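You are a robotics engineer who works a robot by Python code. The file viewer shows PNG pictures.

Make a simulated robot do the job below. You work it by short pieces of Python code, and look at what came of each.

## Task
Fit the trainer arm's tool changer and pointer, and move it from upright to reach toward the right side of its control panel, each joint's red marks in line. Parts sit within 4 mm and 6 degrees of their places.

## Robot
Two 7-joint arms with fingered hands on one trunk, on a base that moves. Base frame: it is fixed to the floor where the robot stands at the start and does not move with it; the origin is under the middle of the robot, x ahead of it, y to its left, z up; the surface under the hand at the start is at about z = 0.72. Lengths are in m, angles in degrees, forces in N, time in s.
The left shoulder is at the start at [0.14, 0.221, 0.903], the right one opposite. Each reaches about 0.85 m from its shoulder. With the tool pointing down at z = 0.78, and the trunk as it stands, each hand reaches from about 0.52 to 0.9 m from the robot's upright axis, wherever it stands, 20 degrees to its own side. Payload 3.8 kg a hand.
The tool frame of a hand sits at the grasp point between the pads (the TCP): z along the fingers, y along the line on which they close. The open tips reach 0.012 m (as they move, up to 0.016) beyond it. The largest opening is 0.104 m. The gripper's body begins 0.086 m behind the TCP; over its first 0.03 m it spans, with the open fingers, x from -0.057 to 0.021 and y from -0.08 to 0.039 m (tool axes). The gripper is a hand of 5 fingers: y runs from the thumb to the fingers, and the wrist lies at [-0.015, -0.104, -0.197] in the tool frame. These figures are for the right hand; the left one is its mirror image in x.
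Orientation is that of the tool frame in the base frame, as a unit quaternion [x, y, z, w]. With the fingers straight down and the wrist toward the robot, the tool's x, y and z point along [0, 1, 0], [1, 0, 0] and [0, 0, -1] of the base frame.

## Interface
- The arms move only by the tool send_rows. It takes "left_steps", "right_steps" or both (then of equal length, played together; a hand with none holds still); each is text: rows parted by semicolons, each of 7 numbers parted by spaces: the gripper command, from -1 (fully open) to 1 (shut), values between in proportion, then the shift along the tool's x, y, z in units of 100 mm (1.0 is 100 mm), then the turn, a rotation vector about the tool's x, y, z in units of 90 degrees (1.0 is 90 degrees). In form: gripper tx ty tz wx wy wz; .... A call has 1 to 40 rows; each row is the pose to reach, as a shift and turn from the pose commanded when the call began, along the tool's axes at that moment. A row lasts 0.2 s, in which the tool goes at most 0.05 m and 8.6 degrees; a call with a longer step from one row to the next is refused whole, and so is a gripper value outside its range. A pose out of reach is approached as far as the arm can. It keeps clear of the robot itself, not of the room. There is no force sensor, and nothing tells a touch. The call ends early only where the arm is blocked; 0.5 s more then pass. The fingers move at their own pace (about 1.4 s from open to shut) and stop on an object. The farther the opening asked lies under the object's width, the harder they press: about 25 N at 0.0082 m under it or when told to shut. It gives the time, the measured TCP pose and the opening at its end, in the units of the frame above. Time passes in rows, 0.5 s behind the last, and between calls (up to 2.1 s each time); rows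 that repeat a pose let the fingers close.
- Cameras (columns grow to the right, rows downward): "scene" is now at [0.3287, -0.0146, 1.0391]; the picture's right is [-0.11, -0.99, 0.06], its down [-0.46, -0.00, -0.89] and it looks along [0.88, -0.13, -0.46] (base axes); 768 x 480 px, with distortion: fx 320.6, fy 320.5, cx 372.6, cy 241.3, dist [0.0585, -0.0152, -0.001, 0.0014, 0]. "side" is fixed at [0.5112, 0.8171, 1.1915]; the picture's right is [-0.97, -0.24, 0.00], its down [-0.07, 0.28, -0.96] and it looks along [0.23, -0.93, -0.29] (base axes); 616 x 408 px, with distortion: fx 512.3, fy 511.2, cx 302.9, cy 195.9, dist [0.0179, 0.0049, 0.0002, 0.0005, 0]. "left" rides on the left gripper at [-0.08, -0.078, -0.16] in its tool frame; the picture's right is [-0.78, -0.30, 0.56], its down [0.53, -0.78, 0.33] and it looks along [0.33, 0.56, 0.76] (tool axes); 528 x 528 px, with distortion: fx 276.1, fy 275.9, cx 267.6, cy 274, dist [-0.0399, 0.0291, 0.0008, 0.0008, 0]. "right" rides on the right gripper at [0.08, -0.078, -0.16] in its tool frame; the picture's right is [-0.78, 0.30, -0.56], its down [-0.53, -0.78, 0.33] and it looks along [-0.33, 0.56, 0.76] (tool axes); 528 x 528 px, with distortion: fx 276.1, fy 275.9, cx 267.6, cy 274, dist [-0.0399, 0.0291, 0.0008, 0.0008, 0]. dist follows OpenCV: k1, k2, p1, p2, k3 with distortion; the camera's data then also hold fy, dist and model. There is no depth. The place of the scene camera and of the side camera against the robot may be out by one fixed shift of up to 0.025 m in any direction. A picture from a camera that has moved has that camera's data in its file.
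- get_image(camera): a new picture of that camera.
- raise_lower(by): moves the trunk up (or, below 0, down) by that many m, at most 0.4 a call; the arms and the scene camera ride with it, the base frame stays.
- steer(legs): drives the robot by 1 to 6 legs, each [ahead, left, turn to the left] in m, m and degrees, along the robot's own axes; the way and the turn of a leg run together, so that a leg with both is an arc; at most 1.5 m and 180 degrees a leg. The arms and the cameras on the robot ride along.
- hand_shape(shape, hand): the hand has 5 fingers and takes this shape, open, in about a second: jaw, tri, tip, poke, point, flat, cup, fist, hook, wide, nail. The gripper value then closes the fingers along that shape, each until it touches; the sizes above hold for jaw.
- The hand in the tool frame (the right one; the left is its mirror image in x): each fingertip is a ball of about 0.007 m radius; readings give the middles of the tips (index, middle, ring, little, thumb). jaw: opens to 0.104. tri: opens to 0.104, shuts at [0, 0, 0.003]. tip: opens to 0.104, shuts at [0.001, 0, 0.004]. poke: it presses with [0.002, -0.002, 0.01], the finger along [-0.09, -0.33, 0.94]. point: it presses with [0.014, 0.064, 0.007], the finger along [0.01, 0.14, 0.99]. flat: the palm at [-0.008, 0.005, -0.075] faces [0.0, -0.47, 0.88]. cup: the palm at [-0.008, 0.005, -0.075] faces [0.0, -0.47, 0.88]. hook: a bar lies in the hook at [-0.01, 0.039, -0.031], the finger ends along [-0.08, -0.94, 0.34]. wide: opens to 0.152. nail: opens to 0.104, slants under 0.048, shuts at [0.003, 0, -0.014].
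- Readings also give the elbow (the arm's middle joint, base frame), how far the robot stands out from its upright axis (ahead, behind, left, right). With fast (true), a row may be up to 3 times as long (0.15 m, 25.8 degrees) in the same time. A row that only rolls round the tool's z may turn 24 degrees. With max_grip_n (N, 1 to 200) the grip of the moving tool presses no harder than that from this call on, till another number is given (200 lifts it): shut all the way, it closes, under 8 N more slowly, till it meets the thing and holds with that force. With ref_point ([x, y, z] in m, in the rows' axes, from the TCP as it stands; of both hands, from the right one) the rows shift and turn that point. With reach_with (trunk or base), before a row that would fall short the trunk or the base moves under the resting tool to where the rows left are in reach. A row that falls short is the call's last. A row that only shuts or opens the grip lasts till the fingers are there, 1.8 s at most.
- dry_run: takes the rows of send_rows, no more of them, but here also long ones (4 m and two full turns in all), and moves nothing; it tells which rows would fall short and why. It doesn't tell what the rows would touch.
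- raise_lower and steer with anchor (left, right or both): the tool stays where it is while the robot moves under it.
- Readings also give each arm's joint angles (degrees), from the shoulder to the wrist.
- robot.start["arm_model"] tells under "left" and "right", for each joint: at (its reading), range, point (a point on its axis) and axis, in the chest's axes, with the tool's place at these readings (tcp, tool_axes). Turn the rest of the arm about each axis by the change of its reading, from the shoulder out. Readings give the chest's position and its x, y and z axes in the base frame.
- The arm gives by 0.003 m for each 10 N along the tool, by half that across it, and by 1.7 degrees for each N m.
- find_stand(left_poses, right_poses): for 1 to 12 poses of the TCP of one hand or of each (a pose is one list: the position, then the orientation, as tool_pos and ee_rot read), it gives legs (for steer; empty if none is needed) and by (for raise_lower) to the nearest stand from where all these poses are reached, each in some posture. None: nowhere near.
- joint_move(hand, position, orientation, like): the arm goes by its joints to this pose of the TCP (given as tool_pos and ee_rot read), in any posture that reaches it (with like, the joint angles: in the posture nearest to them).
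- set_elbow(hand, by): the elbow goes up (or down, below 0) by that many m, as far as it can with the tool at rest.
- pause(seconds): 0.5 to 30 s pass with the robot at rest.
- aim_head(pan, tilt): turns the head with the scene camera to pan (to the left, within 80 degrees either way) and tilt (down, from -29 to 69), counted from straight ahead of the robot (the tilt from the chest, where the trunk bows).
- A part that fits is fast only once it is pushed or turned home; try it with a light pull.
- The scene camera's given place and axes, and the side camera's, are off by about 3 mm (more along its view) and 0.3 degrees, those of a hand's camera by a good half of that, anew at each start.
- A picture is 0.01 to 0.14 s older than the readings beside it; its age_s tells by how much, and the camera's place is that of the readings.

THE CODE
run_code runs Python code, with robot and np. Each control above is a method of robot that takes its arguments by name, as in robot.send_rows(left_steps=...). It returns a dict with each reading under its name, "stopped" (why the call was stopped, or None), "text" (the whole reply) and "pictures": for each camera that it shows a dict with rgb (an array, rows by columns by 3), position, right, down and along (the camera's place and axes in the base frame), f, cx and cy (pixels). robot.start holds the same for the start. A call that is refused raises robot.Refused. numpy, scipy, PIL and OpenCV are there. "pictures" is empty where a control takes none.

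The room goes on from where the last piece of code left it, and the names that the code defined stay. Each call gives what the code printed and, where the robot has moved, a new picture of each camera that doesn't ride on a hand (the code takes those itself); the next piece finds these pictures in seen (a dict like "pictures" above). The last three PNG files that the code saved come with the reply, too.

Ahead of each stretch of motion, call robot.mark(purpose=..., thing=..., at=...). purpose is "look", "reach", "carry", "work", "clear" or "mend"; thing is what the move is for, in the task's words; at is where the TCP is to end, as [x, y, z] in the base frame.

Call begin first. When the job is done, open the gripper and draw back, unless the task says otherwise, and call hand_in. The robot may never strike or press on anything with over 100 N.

Request:
begin()

```text
The code runs in /workdir/runs/start0.
clock: 0.0
left_tool_pos: [0.5459, 0.1592, 1.1565]
left_ee_rot: [0.707, 0.707, 0.0, 0.0]
left_finger_gap: 0.1035
left_shape: jaw
left_fingertips: [[-0.0062, 0.0582, 0.0027], [0.0111, 0.0593, 0.0039], [0.0273, 0.0601, 0.0004], [0.0435, 0.0576, -0.019], [0.0, -0.0593, 0.0019]]
left_joint angles: [161.2, 29.8, -68.5, 69.3, 86.6, -115.2, 39.9]
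left_elbow: [0.3285, 0.3421, 1.0971]
right_tool_pos: [0.5326, -0.2826, 1.1314]
right_ee_rot: [0.707, 0.707, 0.001, 0.0]
right_finger_gap: 0.1036
right_shape: jaw
right_fingertips: [[0.006, 0.0587, 0.003], [-0.0102, 0.059, 0.004], [-0.0281, 0.0587, 0.0002], [-0.0433, 0.0564, -0.0191], [0.0, -0.0594, 0.0024]]
right_joint angles: [18.1, 136.1, 51.6, 77.6, 120.0, -91.8, 23.8]
right_elbow: [0.1981, -0.4051, 1.1259]
trunk travel left (down, up): [-0.025, 0.431]
robot x, y, heading: [-0.0023, 0.0029, 0.3]
stands out: [0.621, 0.316, 0.419, 0.484]
chest position: [0.1053, -0.0005, 0.9209]
chest axes: [[0.8861, 0.0, -0.4635], [0.0, 1.0, 0.0], [0.4635, 0.0, 0.8861]]
head pan, tilt: [-7.3, -0.1]
at 0 s; pictures: scene, side
```

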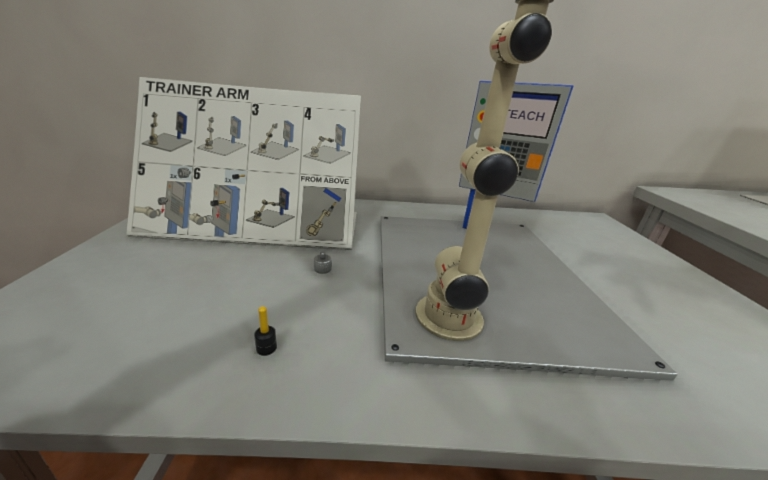

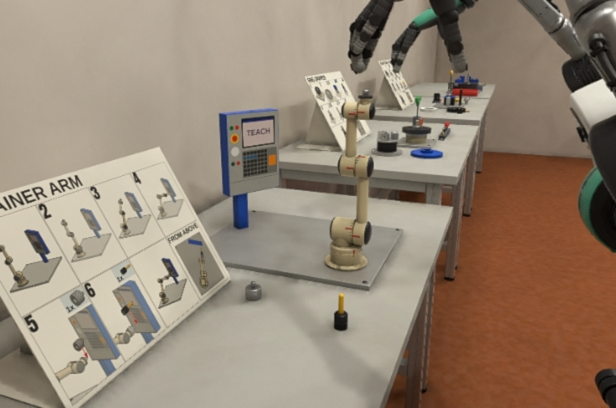

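```python
import numpy as np, cv2, os
from PIL import Image
print(robot.start.keys())
print(robot.start['arm_model'])
P=robot.start['pictures']
for k,v in P.items():
    print(k,{a:b for a,b in v.items() if a!='rgb'})
def save(name,rgb,box=None,s=1):
    im=Image.fromarray(rgb)
    if box: im=im.crop(box)
    if s!=1: im=im.resize((int(im.width*s),int(im.height*s)),Image.LANCZOS)
    im.save(name)
save('a.png',P['scene']['rgb'],(115,65,375,260),5)
L=robot.get_image(camera='left'); R=robot.get_image(camera='right')
print(L.keys()); print(L['text'])
save('b.png',L['pictures']['left']['rgb'],None,2)
save('c.png',R['pictures']['right']['rgb'],None,2)
```

```text
dict_keys(['stopped', 'text', 'clock', 'left_tool_pos', 'left_ee_rot', 'left_finger_gap', 'left_shape', 'left_fingertips', 'left_joint angles', 'left_elbow', 'right_tool_pos', 'right_ee_rot', 'right_finger_gap', 'right_shape', 'right_fingertips', 'right_joint angles', 'right_elbow', 'trunk travel left (down, up)', 'robot x, y, heading', 'stands out', 'chest position', 'chest axes', 'head pan, tilt', 'pictures', 'arm_model'])
{'left': {'at': [161.22, 29.76, -68.54, 69.31, 86.6, -115.17, 39.89], 'range': [[-66.0, 170.0], [-23.0, 147.0], [-147.0, 147.0], [2.0, 144.0], [-164.0, 164.0], [-115.0, 115.0], [-172.0, 172.0]], 'point': [[0.0395, 0.1521, 0.0001], [0.0395, 0.2211, 0.0001], [0.064, 0.2646, 0.0721], [0.1152, 0.3422, 0.2566], [0.116, 0.3035, 0.3585], [0.0967, 0.174, 0.5391], [0.1464, 0.174, 0.5155]], 'axis': [[0.0, -1.0, 0.0], [-0.9469, 0.0, 0.3216], [-0.2792, -0.4964, -0.822], [0.9396, -0.3176, -0.1274], [0.0864, 0.5804, -0.8098], [-0.2748, -0.7674, -0.5793], [-0.9034, -0.0001, 0.4287]], 'slides': [False, False, False, False, False, False, False], 'tcp': [0.2807, 0.159, 0.4127], 'tool_axes': [[-0.0001, 1.0, -0.0001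], [0.8861, 0.0002, 0.4635], [0.4635, 0.0, -0.8861]]}, 'right': {'at': [18.05, 136.05, 51.63, 77.63, 120.02, -91.82, 23.76], 'range': [[-66.0, 170.0], [-23.0, 147.0], [-147.0, 147.0], [2.0, 144.0], [-164.0, 164.0], [-115.0, 115.0], [-172.0, 172.0]], 'point': [[0.0395, -0.1521, 0.0001], [0.0395, -0.2211, 0.0001], [0.02, -0.2819, 0.0601], [-0.0132, -0.407, 0.221], [0.0158, -0.3884, 0.3244], [0.0969, -0.2986, 0.5118], [0.1466, -0.2986, 0.4882]], 'axis': [[0.0, -1.0, 0.0], [-0.9507, 0.0, -0.3102], [-0.2234, -0.694, 0.6845], [-0.8789, 0.447, 0.1664], [0.3637, 0.4026, 0.84], [0.1727, -0.9153, 0.3639], [0.9034, -0.0001, -0.4289]], 'slides': [False, False, False, False, False, False, False], 'tcp': [0.2809, -0.2836, 0.3854], 'tool_axes': [[0.0001, 1.0, 0.0], [0.8862, -0.0001, 0.4634], [0.4634, -0.0001, -0.8862]]}}
scene {'position': array([ 0.3287, -0.0146,  1.0391]), 'right': array([-0.1124, -0.9919,  0.0588]), 'down': array([-4.625e-01, -1.000e-04, -8.866e-01]), 'along': array([ 0.8795, -0.1268, -0.4588]), 'f': 320.6, 'cx': 372.6, 'cy': 241.3, 'fy': 320.5, 'dist': array([ 0.0585, -0.0152, -0.001 ,  0.0014,  0.    ]), 'model': 'radial', 'age_s': 0.039}
right {'position': array([ 0.4541, -0.2025,  1.2925]), 'right': array([ 0.2957, -0.7767,  0.556 ]), 'down': array([-0.7772, -0.5341, -0.3327]), 'along': array([ 0.5555, -0.3337, -0.7616]), 'f': 276.1, 'cx': 267.6, 'cy': 274.0, 'fy': 275.9, 'dist': array([-0.0399,  0.0291,  0.0008,  0.0008,  0.    ]), 'model': 'radial', 'age_s': 0.03}
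left {'position': array([0.4675, 0.0795, 1.3166]), 'right': array([-0.2956, -0.7763, -0.5568]), 'down': array([-0.7771,  0.5344, -0.3326]), 'along': array([ 0.5557,  0.3343, -0.7612]), 'f': 276.1, 'cx': 267.6, 'cy': 274.0, 'fy': 275.9, 'dist': array([-0.0399,  0.0291,  0.0008,  0.0008,  0.    ]), 'model': 'radial', 'age_s': 0.048}
side {'position': array([0.5112, 0.8171, 1.1915]), 'right': array([-0.9699, -0.2435,  0.    ]), 'down': array([-0.0699,  0.2782, -0.958 ]), 'along': array([ 0.2333, -0.9291, -0.2869]), 'f': 512.3, 'cx': 302.9, 'cy': 195.9, 'fy': 511.2, 'dist': array([0.0179, 0.0049, 0.0002, 0.0005, 0.    ]), 'model': 'radial', 'age_s': 0.03}
dict_keys(['stopped', 'text', 'taken', 'pictures'])
taken
at 0 s; pictures: a.png, b.png, c.png
```

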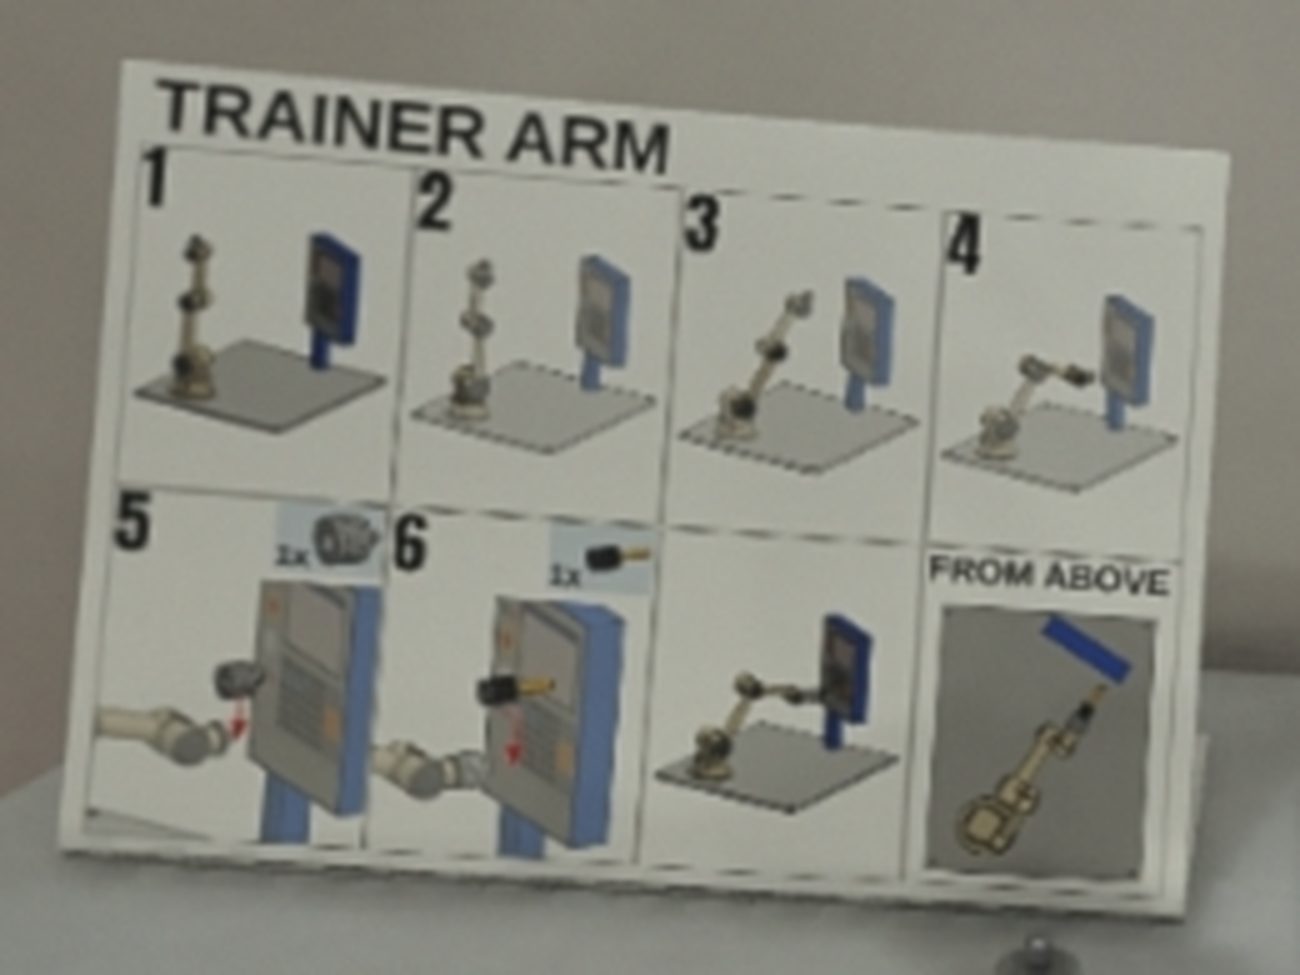

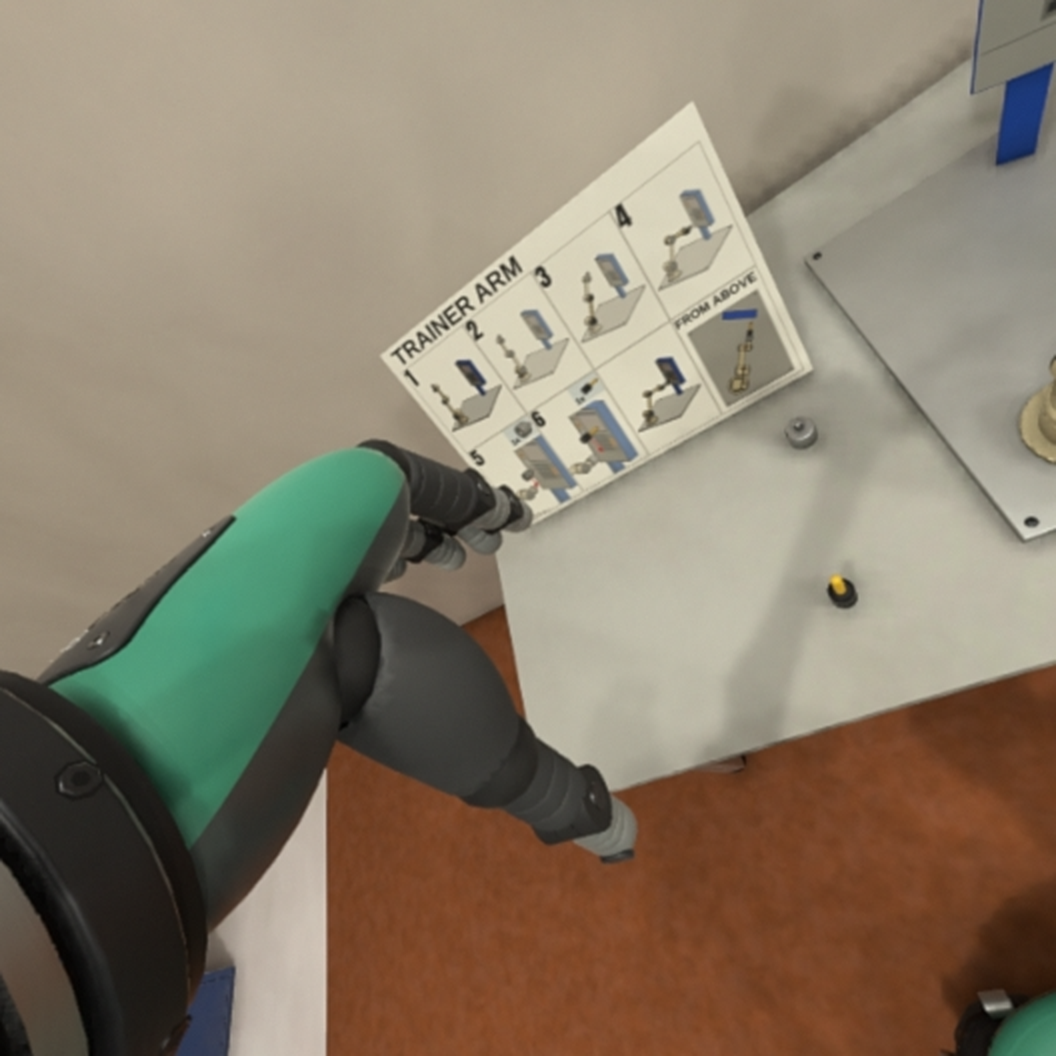

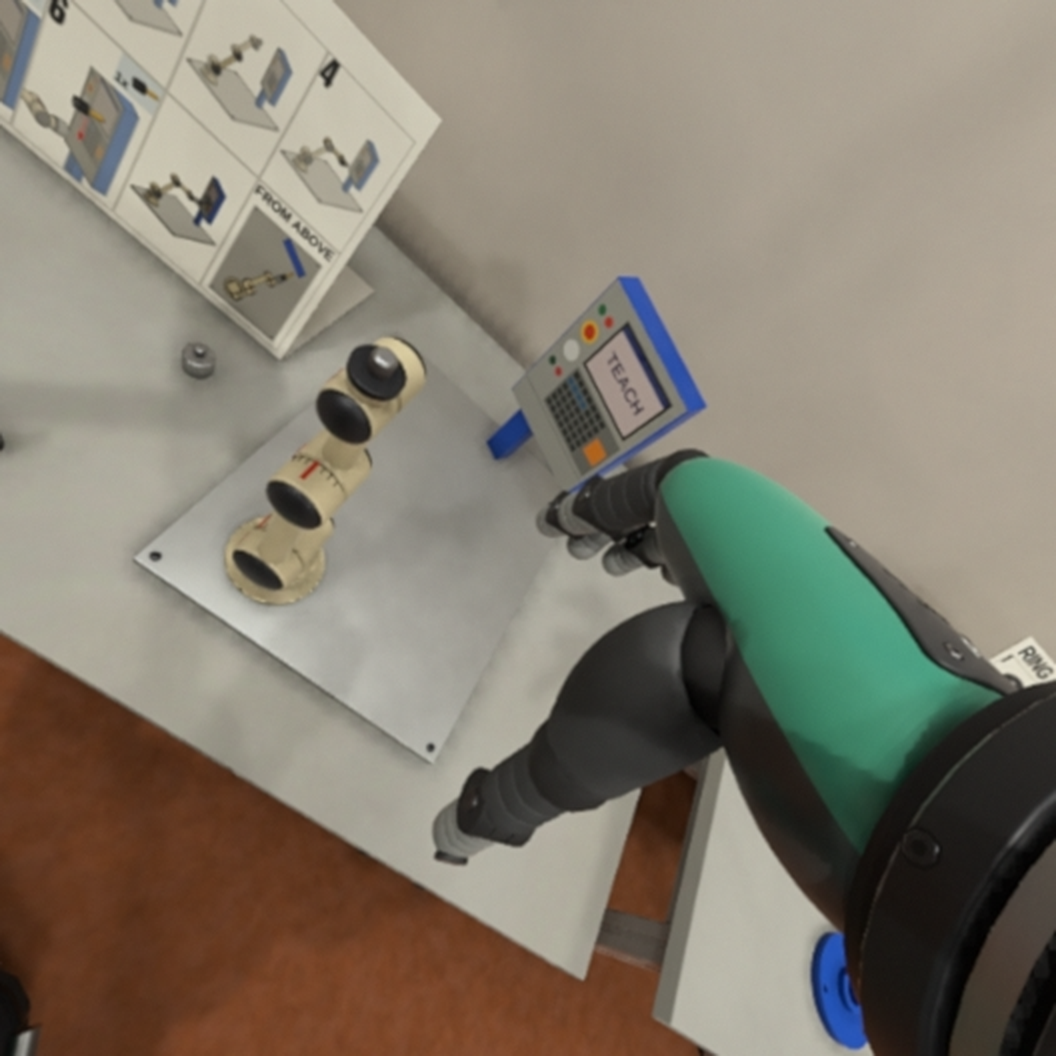

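```python
S0=dict(P)
save('a.png',P['scene']['rgb'],(400,0,600,350),4)
save('b.png',P['side']['rgb'],(290,70,410,290),6)
save('c.png',P['right']['rgb'],(90,150,230,320),7)
```

```text
at 0 s; pictures: a.png, b.png, c.png
```

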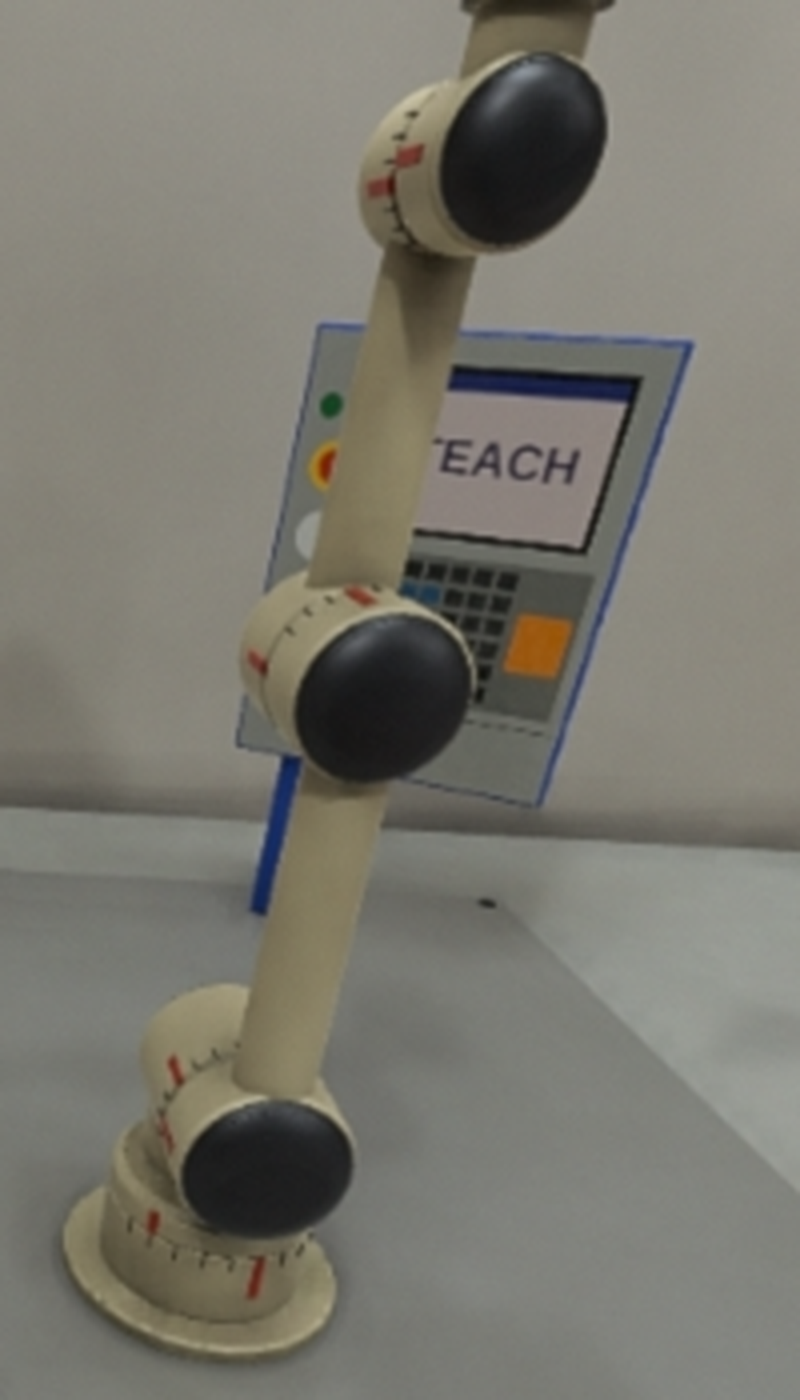

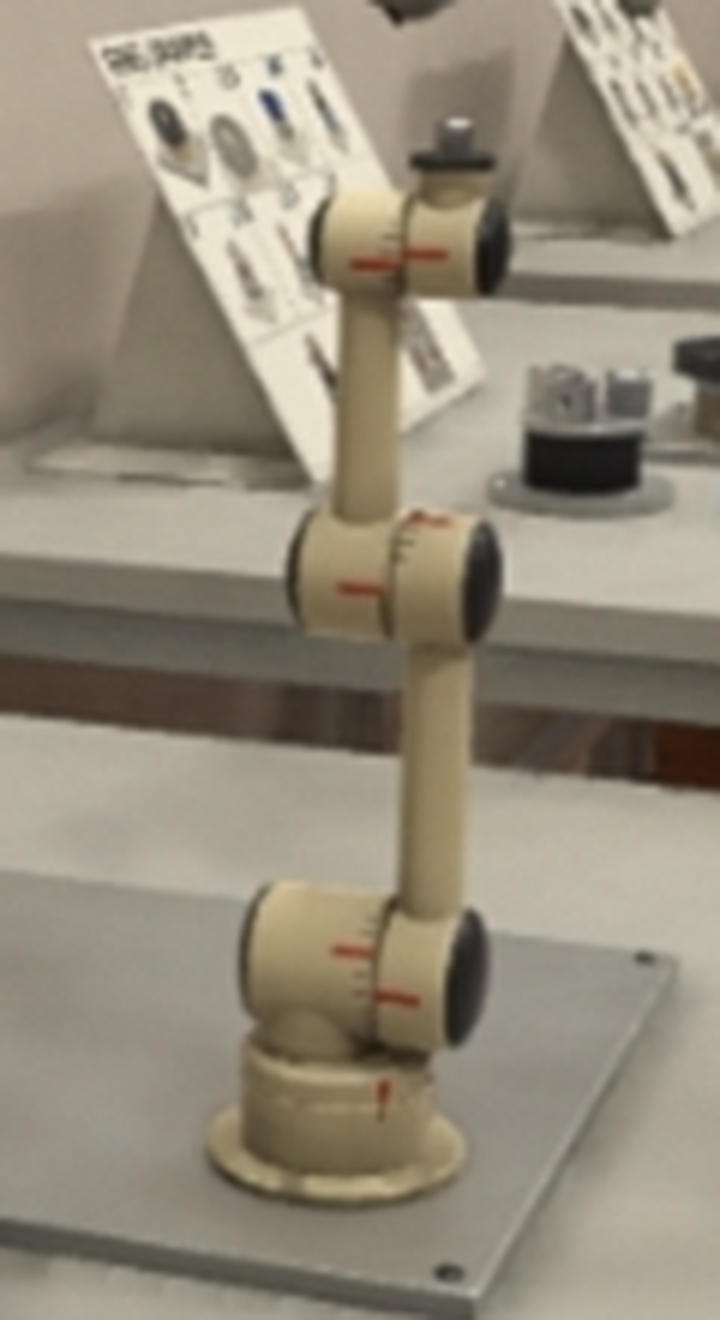

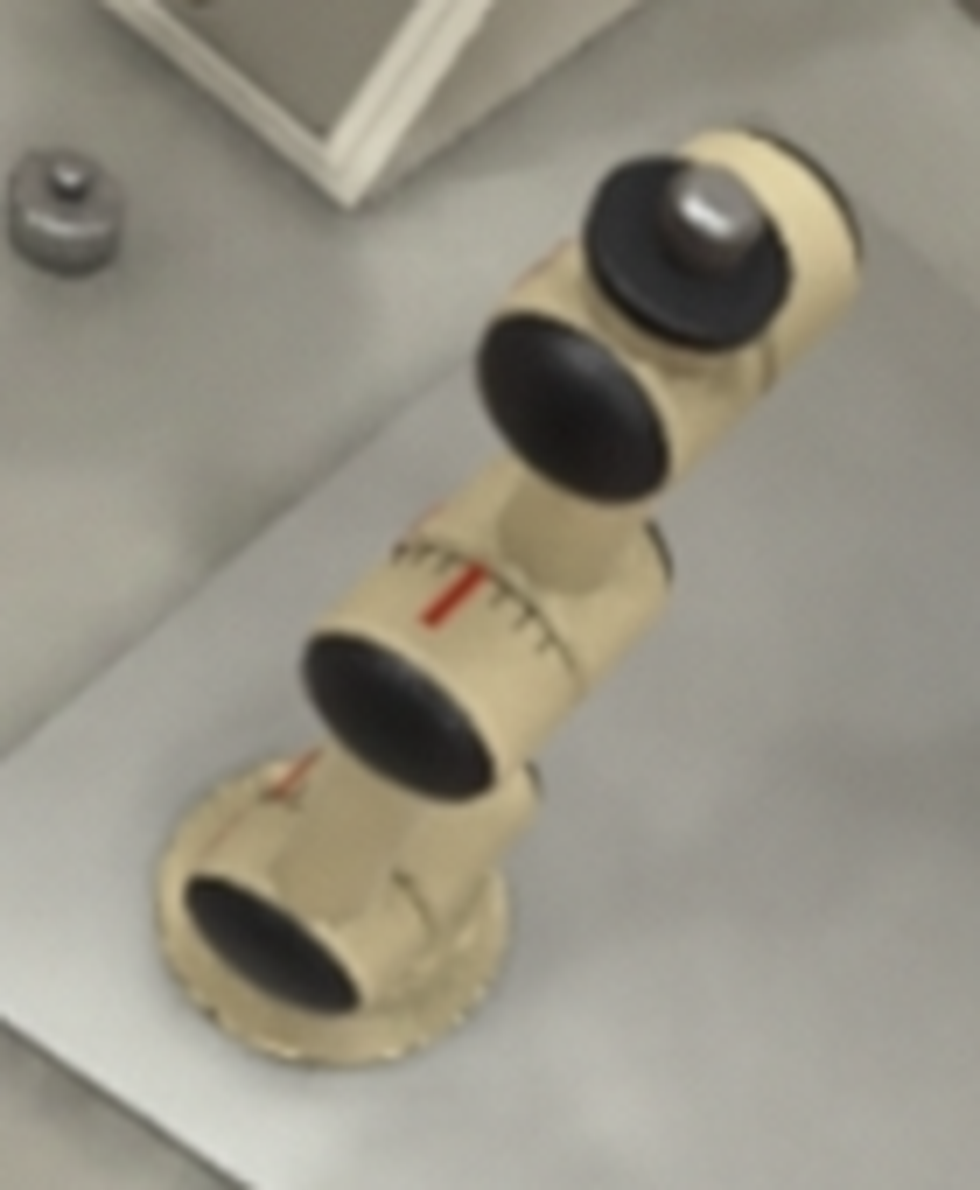

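```python
from PIL import ImageDraw
from scipy.spatial.transform import Rotation as Rot
from scipy.optimize import least_squares
def Kmat(c): return np.array([[c['f'],0,c['cx']],[0,c['fy'],c['cy']],[0,0,1.]])
def Rc(c):
    M=np.array([c['right'],c['down'],c['along']],float)
    u,s,vt=np.linalg.svd(M); return u@vt
def proj(c,X):
    X=np.atleast_2d(np.array(X,float))
    Y=(X-c['position'])@Rc(c).T
    x=Y[:,0]/Y[:,2]; y=Y[:,1]/Y[:,2]; k1,k2,p1,p2,k3=c['dist']; r2=x*x+y*y
    f=1+k1*r2+k2*r2*r2+k3*r2**3
    xd=x*f+2*p1*x*y+p2*(r2+2*x*x); yd=y*f+p1*(r2+2*y*y)+2*p2*x*y
    return np.c_[c['f']*xd+c['cx'],c['fy']*yd+c['cy']]
def ray(c,uv):
    p=cv2.undistortPointsIter(np.array([[uv]],float),Kmat(c),np.array(c['dist'],float),None,None,(3,100,1e-10))[0,0]
    d=Rc(c).T@np.array([p[0],p[1],1.]); return d/np.linalg.norm(d)
def onz(c,uv,z):
    d=ray(c,uv); return c['position']+d*(z-c['position'][2])/d[2]
def tri(obs):
    A=np.zeros((3,3));b=np.zeros(3)
    for c,uv in obs:
        d=ray(c,uv); M=np.eye(3)-np.outer(d,d); A+=M; b+=M@c['position']
    X=np.linalg.solve(A,b)
    return X,[np.round(proj(c,X)[0]-uv,1) for c,uv in obs]
def crop(c,cx,cy,h,s,pts=None,grid=True,w=None,gam=1.0):
    w=w or h
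    rgb=c['rgb']; x0=int(cx-w);y0=int(cy-h)
    if gam!=1: rgb=(255*(rgb/255.)**gam).astype(np.uint8)
    im=Image.fromarray(rgb).crop((x0,y0,x0+2*w,y0+2*h)).resize((2*w*s,2*h*s),Image.BICUBIC)
    d=ImageDraw.Draw(im)
    if grid:
        st=10 if s>=5 else 20
        for x in range((x0//st+1)*st,x0+2*w,st):
            X=(x-x0+.5)*s; d.line([X,0,X,8],fill=(0,255,255)); d.text((X-8,10),str(x),fill=(0,255,255))
            for y in range((y0//st+1)*st,y0+2*h,st):
                Y=(y-y0+.5)*s; d.ellipse([X-1,Y-1,X+1,Y+1],fill=(0,255,255))
        for y in range((y0//st+1)*st,y0+2*h,st):
            Y=(y-y0+.5)*s; d.line([0,Y,8,Y],fill=(0,255,255)); d.text((10,Y-5),str(y),fill=(0,255,255))
    if pts is not None:
        for p in pts:
            X=(p[0]-x0+.5)*s;Y=(p[1]-y0+.5)*s; d.ellipse([X-.8,Y-.8,X+.8,Y+.8],fill=(0,255,0))
    return im
def mont(ims,n,name):
    w=max(i.width for i in ims);h=max(i.height for i in ims)
    M=Image.new('RGB',(w*n,h*((len(ims)+n-1)//n)))
    for k,i in enumerate(ims): M.paste(i,((k%n)*w,(k//n)*h))
    M.save(name)
sc,sd,lf,rt=[S0[k] for k in('scene','side','left','right')]
mont([crop(sc,322,262,20,10),crop(sd,253,291,20,10),crop(lf,400,216,20,10),crop(rt,99,180,20,10),
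      crop(sc,265,331,28,7),crop(sd,341,312,28,7),crop(lf,421,296,20,10),crop(rt,190,185,20,10)],4,'a.png')
mont([crop(sc,395,347,15,10),crop(sc,660,365,15,10),crop(sc,385,218,15,10),crop(sc,521,226,15,10),
      crop(sd,365,282,15,10),crop(sd,397,230,15,10),crop(sd,254,211,15,10),crop(lf,515,261,15,10),
      crop(lf,408,128,15,10),crop(rt,77,278,15,10),crop(rt,215,374,15,10)],4,'b.png')
```

```text
at 0 s; pictures: a.png, b.png
```

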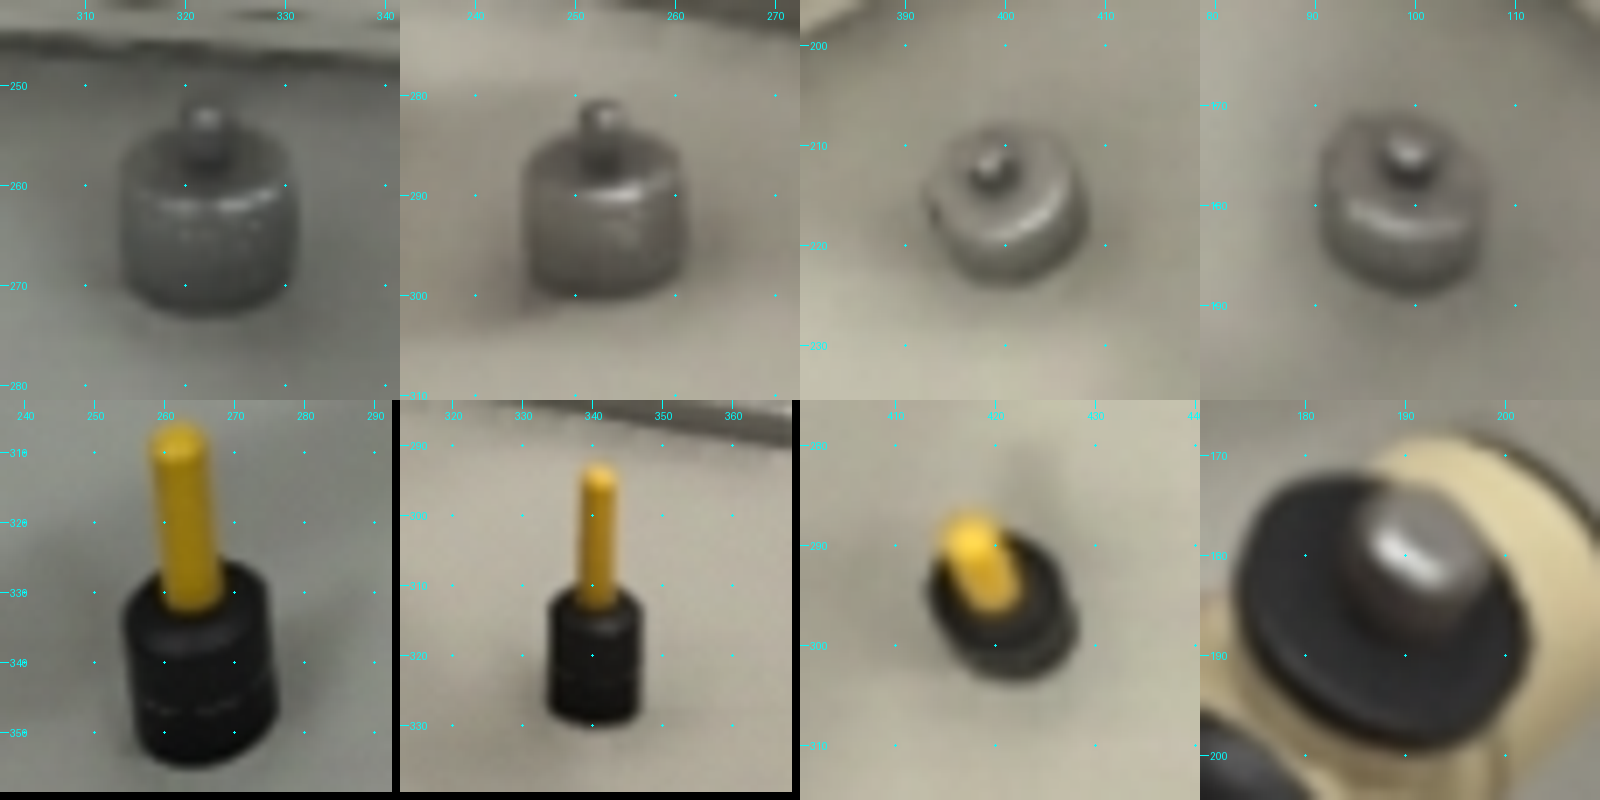

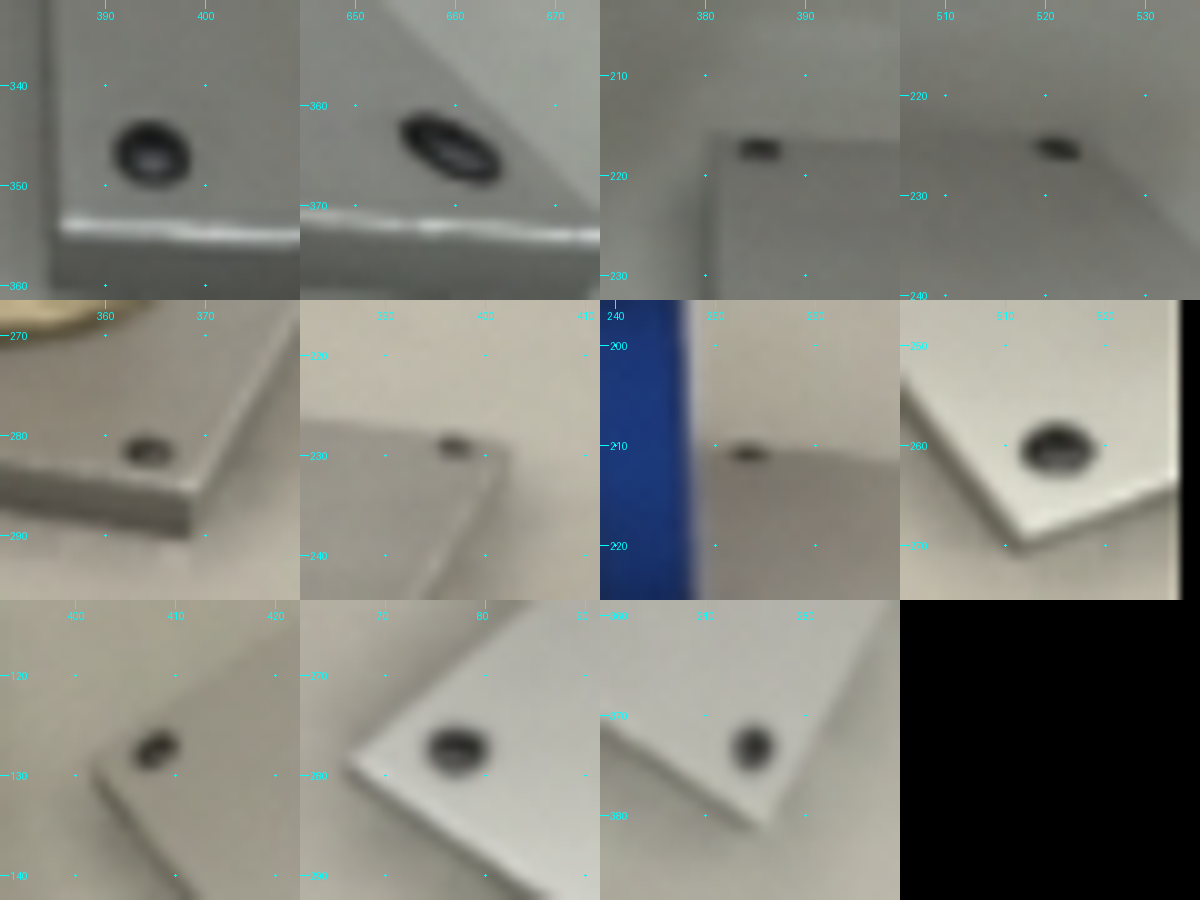

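```python
mont([crop(sc,139,77,15,10),crop(sc,361,96,15,10),crop(sc,352,248,15,10),crop(sc,480,81,15,10),crop(sc,573,86,15,10),
      crop(lf,190,178,15,10),crop(lf,346,51,15,10),crop(lf,406,185,15,10),crop(sc,535,201,15,10),crop(sc,459,186,15,10),
      crop(rt,220,60,15,10),crop(rt,141,179,15,10),crop(rt,310,138,15,10),crop(rt,345,207,15,10),crop(rt,256,193,15,10),
      crop(sd,160,147,15,10),crop(sd,230,278,15,10),crop(sd,225,114,15,10),crop(sd,278,109,15,10),crop(sd,279,186,15,10),
      crop(sd,230,196,15,10),crop(lf,486,46,15,10),crop(sd,366,95,15,10)],5,'a.png')
```

```text
at 0 s; pictures: a.png
```

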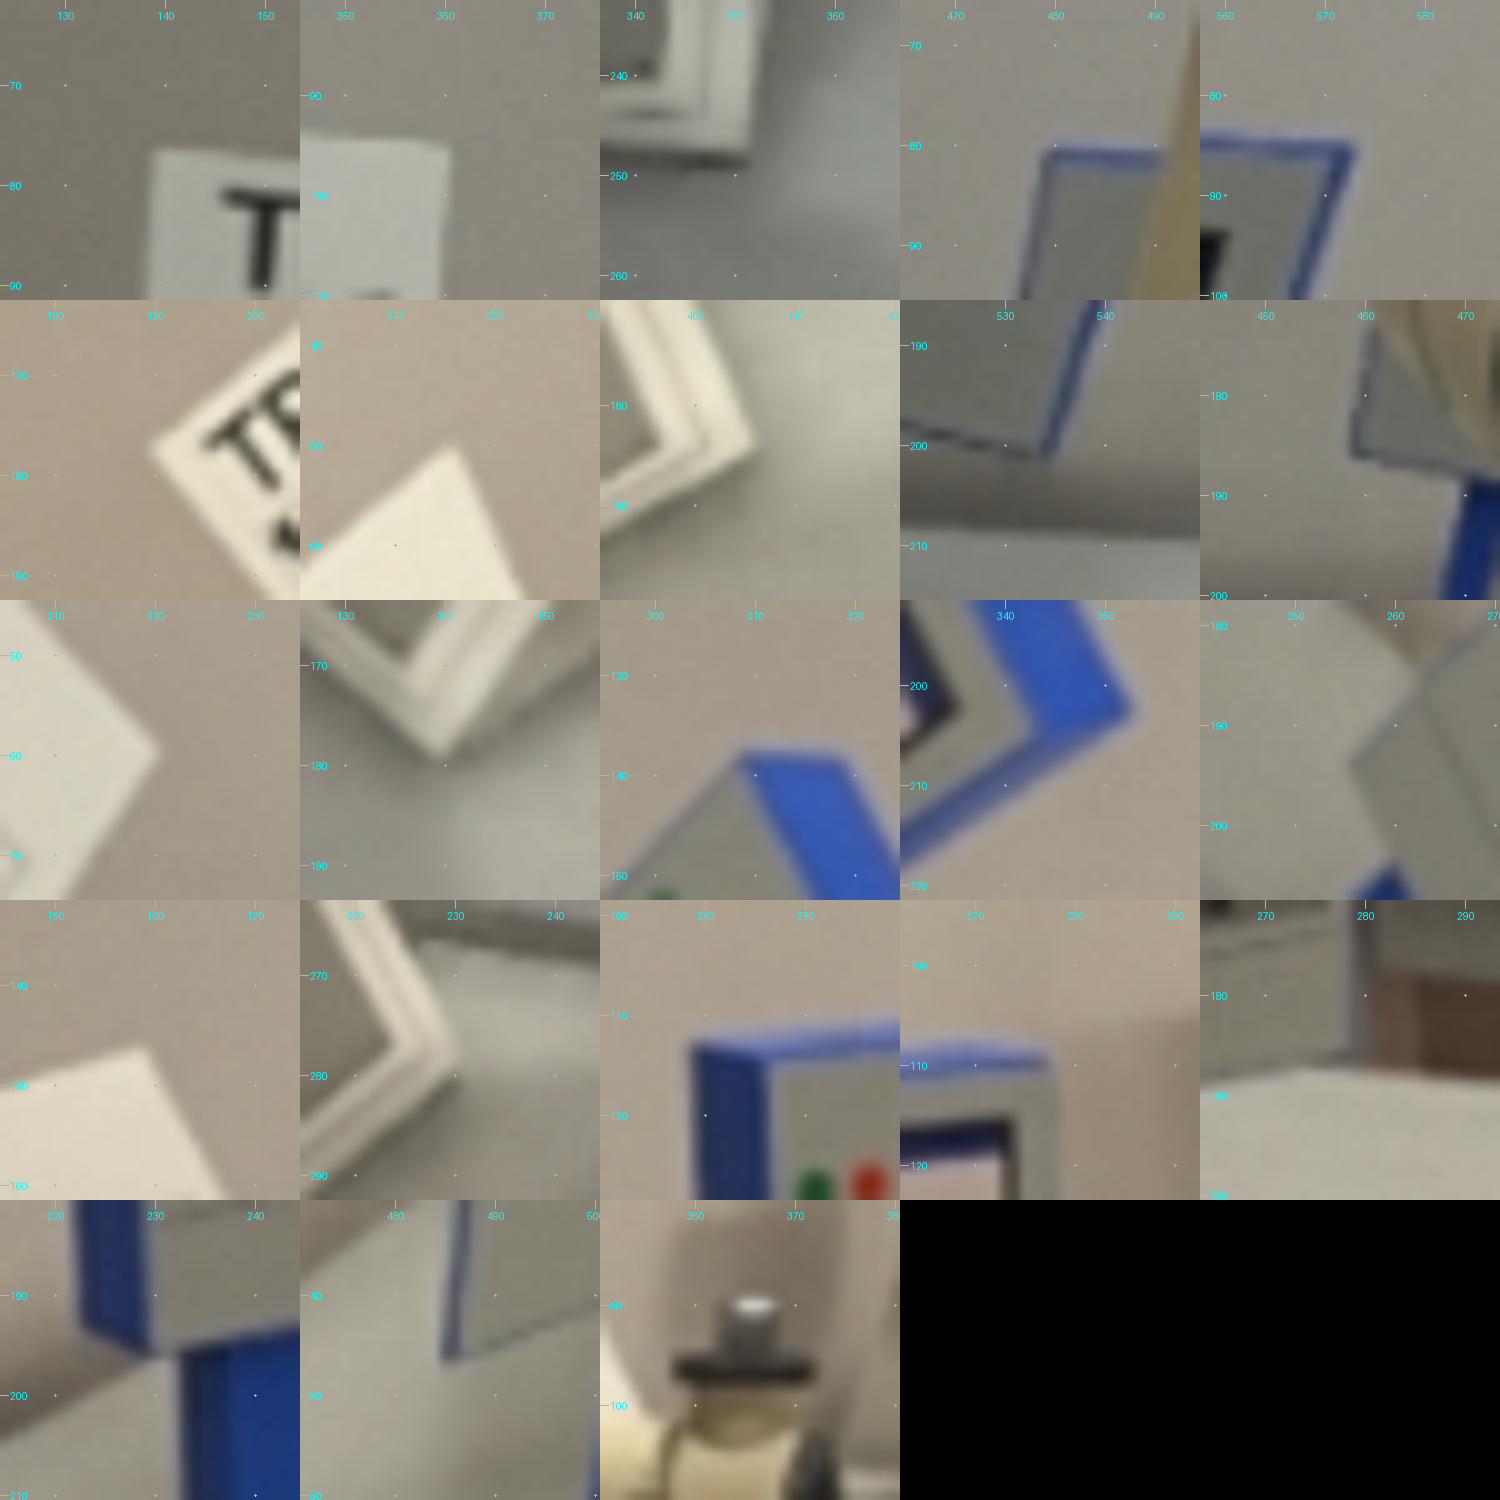

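```python
OBS={'sNL':dict(scene=(394.7,346.9),side=(364.2,281.6),left=(515.3,260.4),right=(77.2,277.5)),
'sNR':dict(scene=(659.6,364.4),side=(397,229.2),right=(214.8,373.2)),
'sFL':dict(scene=(385.4,217.4),left=(408,127.5)),
'sFR':dict(scene=(521.2,225.3),side=(253.3,210.8)),
'chg':dict(scene=(322,252.3),side=(252.6,281.3),left=(398.2,211.0),right=(99.2,174.0)),
'ptr':dict(scene=(262,308.3),side=(341,294),left=(417.5,289.2)),
'flg':dict(side=(365.6,89.6),right=(191.8,177.5)),
'shTL':dict(scene=(138.8,76.3),left=(189.3,177.2)),
'shTR':dict(scene=(360.6,95),left=(345.9,49.8),right=(220.6,59.5),side=(159.2,146)),
'shBR':dict(scene=(351.6,247.6),left=(406.5,184.7),right=(139.8,179.0),side=(230.5,278.3)),
'pTL':dict(scene=(479.3,81.3),right=(308.3,138.8),side=(226.3,114.6)),
'pTR':dict(scene=(571.5,86.1),right=(343,204.7),side=(277.6,110.3)),
'pBL':dict(scene=(459,186),right=(255.3,194),side=(229.6,195.8),left=(486,46.3)),
'pBR':dict(scene=(533.8,201),side=(279,186))}
def adj(c,p):
    c=dict(c); R=Rot.from_rotvec(p[3:6]).as_matrix()
    c['position']=c['position']+p[:3]
    for k in('right','down','along'): c[k]=R@c[k]
    return c
names=list(OBS); cn=['scene','side','left','right']
X0=np.array([tri([(S0[k],uv) for k,uv in OBS[n].items()])[0] for n in names])
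def res(p,shared=True):
    cs={k:adj(S0[k],p[6*i:6*i+6]) for i,k in enumerate(cn)}
    X=p[24:].reshape(-1,3); r=[]
    for n,x in zip(names,X):
        for k,uv in OBS[n].items(): r+=list((proj(cs[k],x)[0]-uv)/0.4)
    for i,k in enumerate(cn):
        r+=list(p[6*i:6*i+3]/(0.015 if i<2 else 0.0015)); r+=list(p[6*i+3:6*i+6]/np.radians(0.3 if i<2 else .15))
    z=X[:4,2]; r+=list((z-z.mean())/0.0003)
    return np.array(r)
s=least_squares(res,np.r_[np.zeros(24),X0.ravel()])
np.set_printoptions(precision=4,suppress=True,linewidth=150)
for i,k in enumerate(cn): print(k,s.x[6*i:6*i+3],np.degrees(s.x[6*i+3:6*i+6]))
XX=dict(zip(names,s.x[24:].reshape(-1,3)))
C0={k:adj(S0[k],s.x[6*i:6*i+6]) for i,k in enumerate(cn)}
BA=s.x.copy()
for n in names: print(n,XX[n],[np.round(proj(C0[k],XX[n])[0]-uv,1) for k,uv in OBS[n].items()])
print(s.cost)
```

```text
scene [ 0.008  -0.0112 -0.0148] [-0.0631 -0.0395 -0.3415]
side [ 0.0025 -0.003  -0.0085] [ 0.0441  0.0257 -0.0243]
left [-0.0005  0.0001 -0.0008] [0.1155 0.039  0.0688]
right [0.0004 0.     0.0011] [-0.0492 -0.0222  0.0049]
sNL [ 0.6195 -0.1043  0.7317] [array([-0., -0.]), array([ 0.1, -0.1]), array([-0.1,  0. ]), array([0.1, 0.1])]
sNR [ 0.5784 -0.4174  0.7317] [array([ 0., -0.]), array([0. , 0.1]), array([0., 0.])]
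sFL [ 1.0189 -0.1554  0.7317] [array([0.1, 0.1]), array([-0.1,  0. ])]
sFR [ 0.9778 -0.4689  0.7317] [array([-0. , -0.1]), array([0., 0.])]
chg [ 0.8183 -0.013   0.7519] [array([0.1, 0.2]), array([ 0. , -0.1]), array([0.1, 0.2]), array([ 0.1, -0.5])]
ptr [0.6398 0.0506 0.7804] [array([-0.1,  0. ]), array([-0.1, -0. ]), array([0.2, 0. ])]
flg [ 0.6401 -0.1853  1.0956] [array([0.1, 0.1]), array([ 0. , -0.1])]
shTL [1.0878 0.3309 0.987 ] [array([ 0.1, -0.1]), array([-0.1,  0.2])]
shTR [ 1.033  -0.0872  0.9857] [array([-0.1,  0. ]), array([ 0.2, -0.1]), array([-0.1, -0.1]), array([-0.1,  0. ])]
shBR [ 0.8854 -0.0675  0.7245] [array([-0.3,  0.1]), array([-0.3, -0.5]), array([-0.1,  0.5]), array([ 0.1, -0. ])]
pTL [ 0.9763 -0.3001  1.0214] [array([0.3, 0. ]), array([-0.1, -0.3]), array([-0. ,  0.2])]
pTR [ 0.8872 -0.4171  1.0209] [array([-0.2,  0. ]), array([0.1, 0.2]), array([ 0. , -0.3])]
pBL [ 0.9774 -0.301   0.8244] [array([ 0. , -0.3]), array([0.1, 0.2]), array([-0.1,  0. ]), array([0. , 0.2])]
pBR [ 0.886  -0.4158  0.8246] [array([-0.,  0.]), array([-0. , -0.1])]
9.236011451411501
at 0 s; pictures: none, as the robot has not moved
```

```python
sc,sd,lf,rt=[C0[k] for k in cn]
mont([crop(sc,455,292,50,8),crop(sd,348,243,33,12),crop(sc,488,170,40,10),crop(sd,355,166,25,16)],2,'a.png')
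mont([crop(sc,520,38,40,10),crop(sd,358,105,25,16),crop(rt,183,195,40,10),crop(rt,150,262,44,9)],2,'b.png')
```

```text
at 0 s; pictures: a.png, b.png
```

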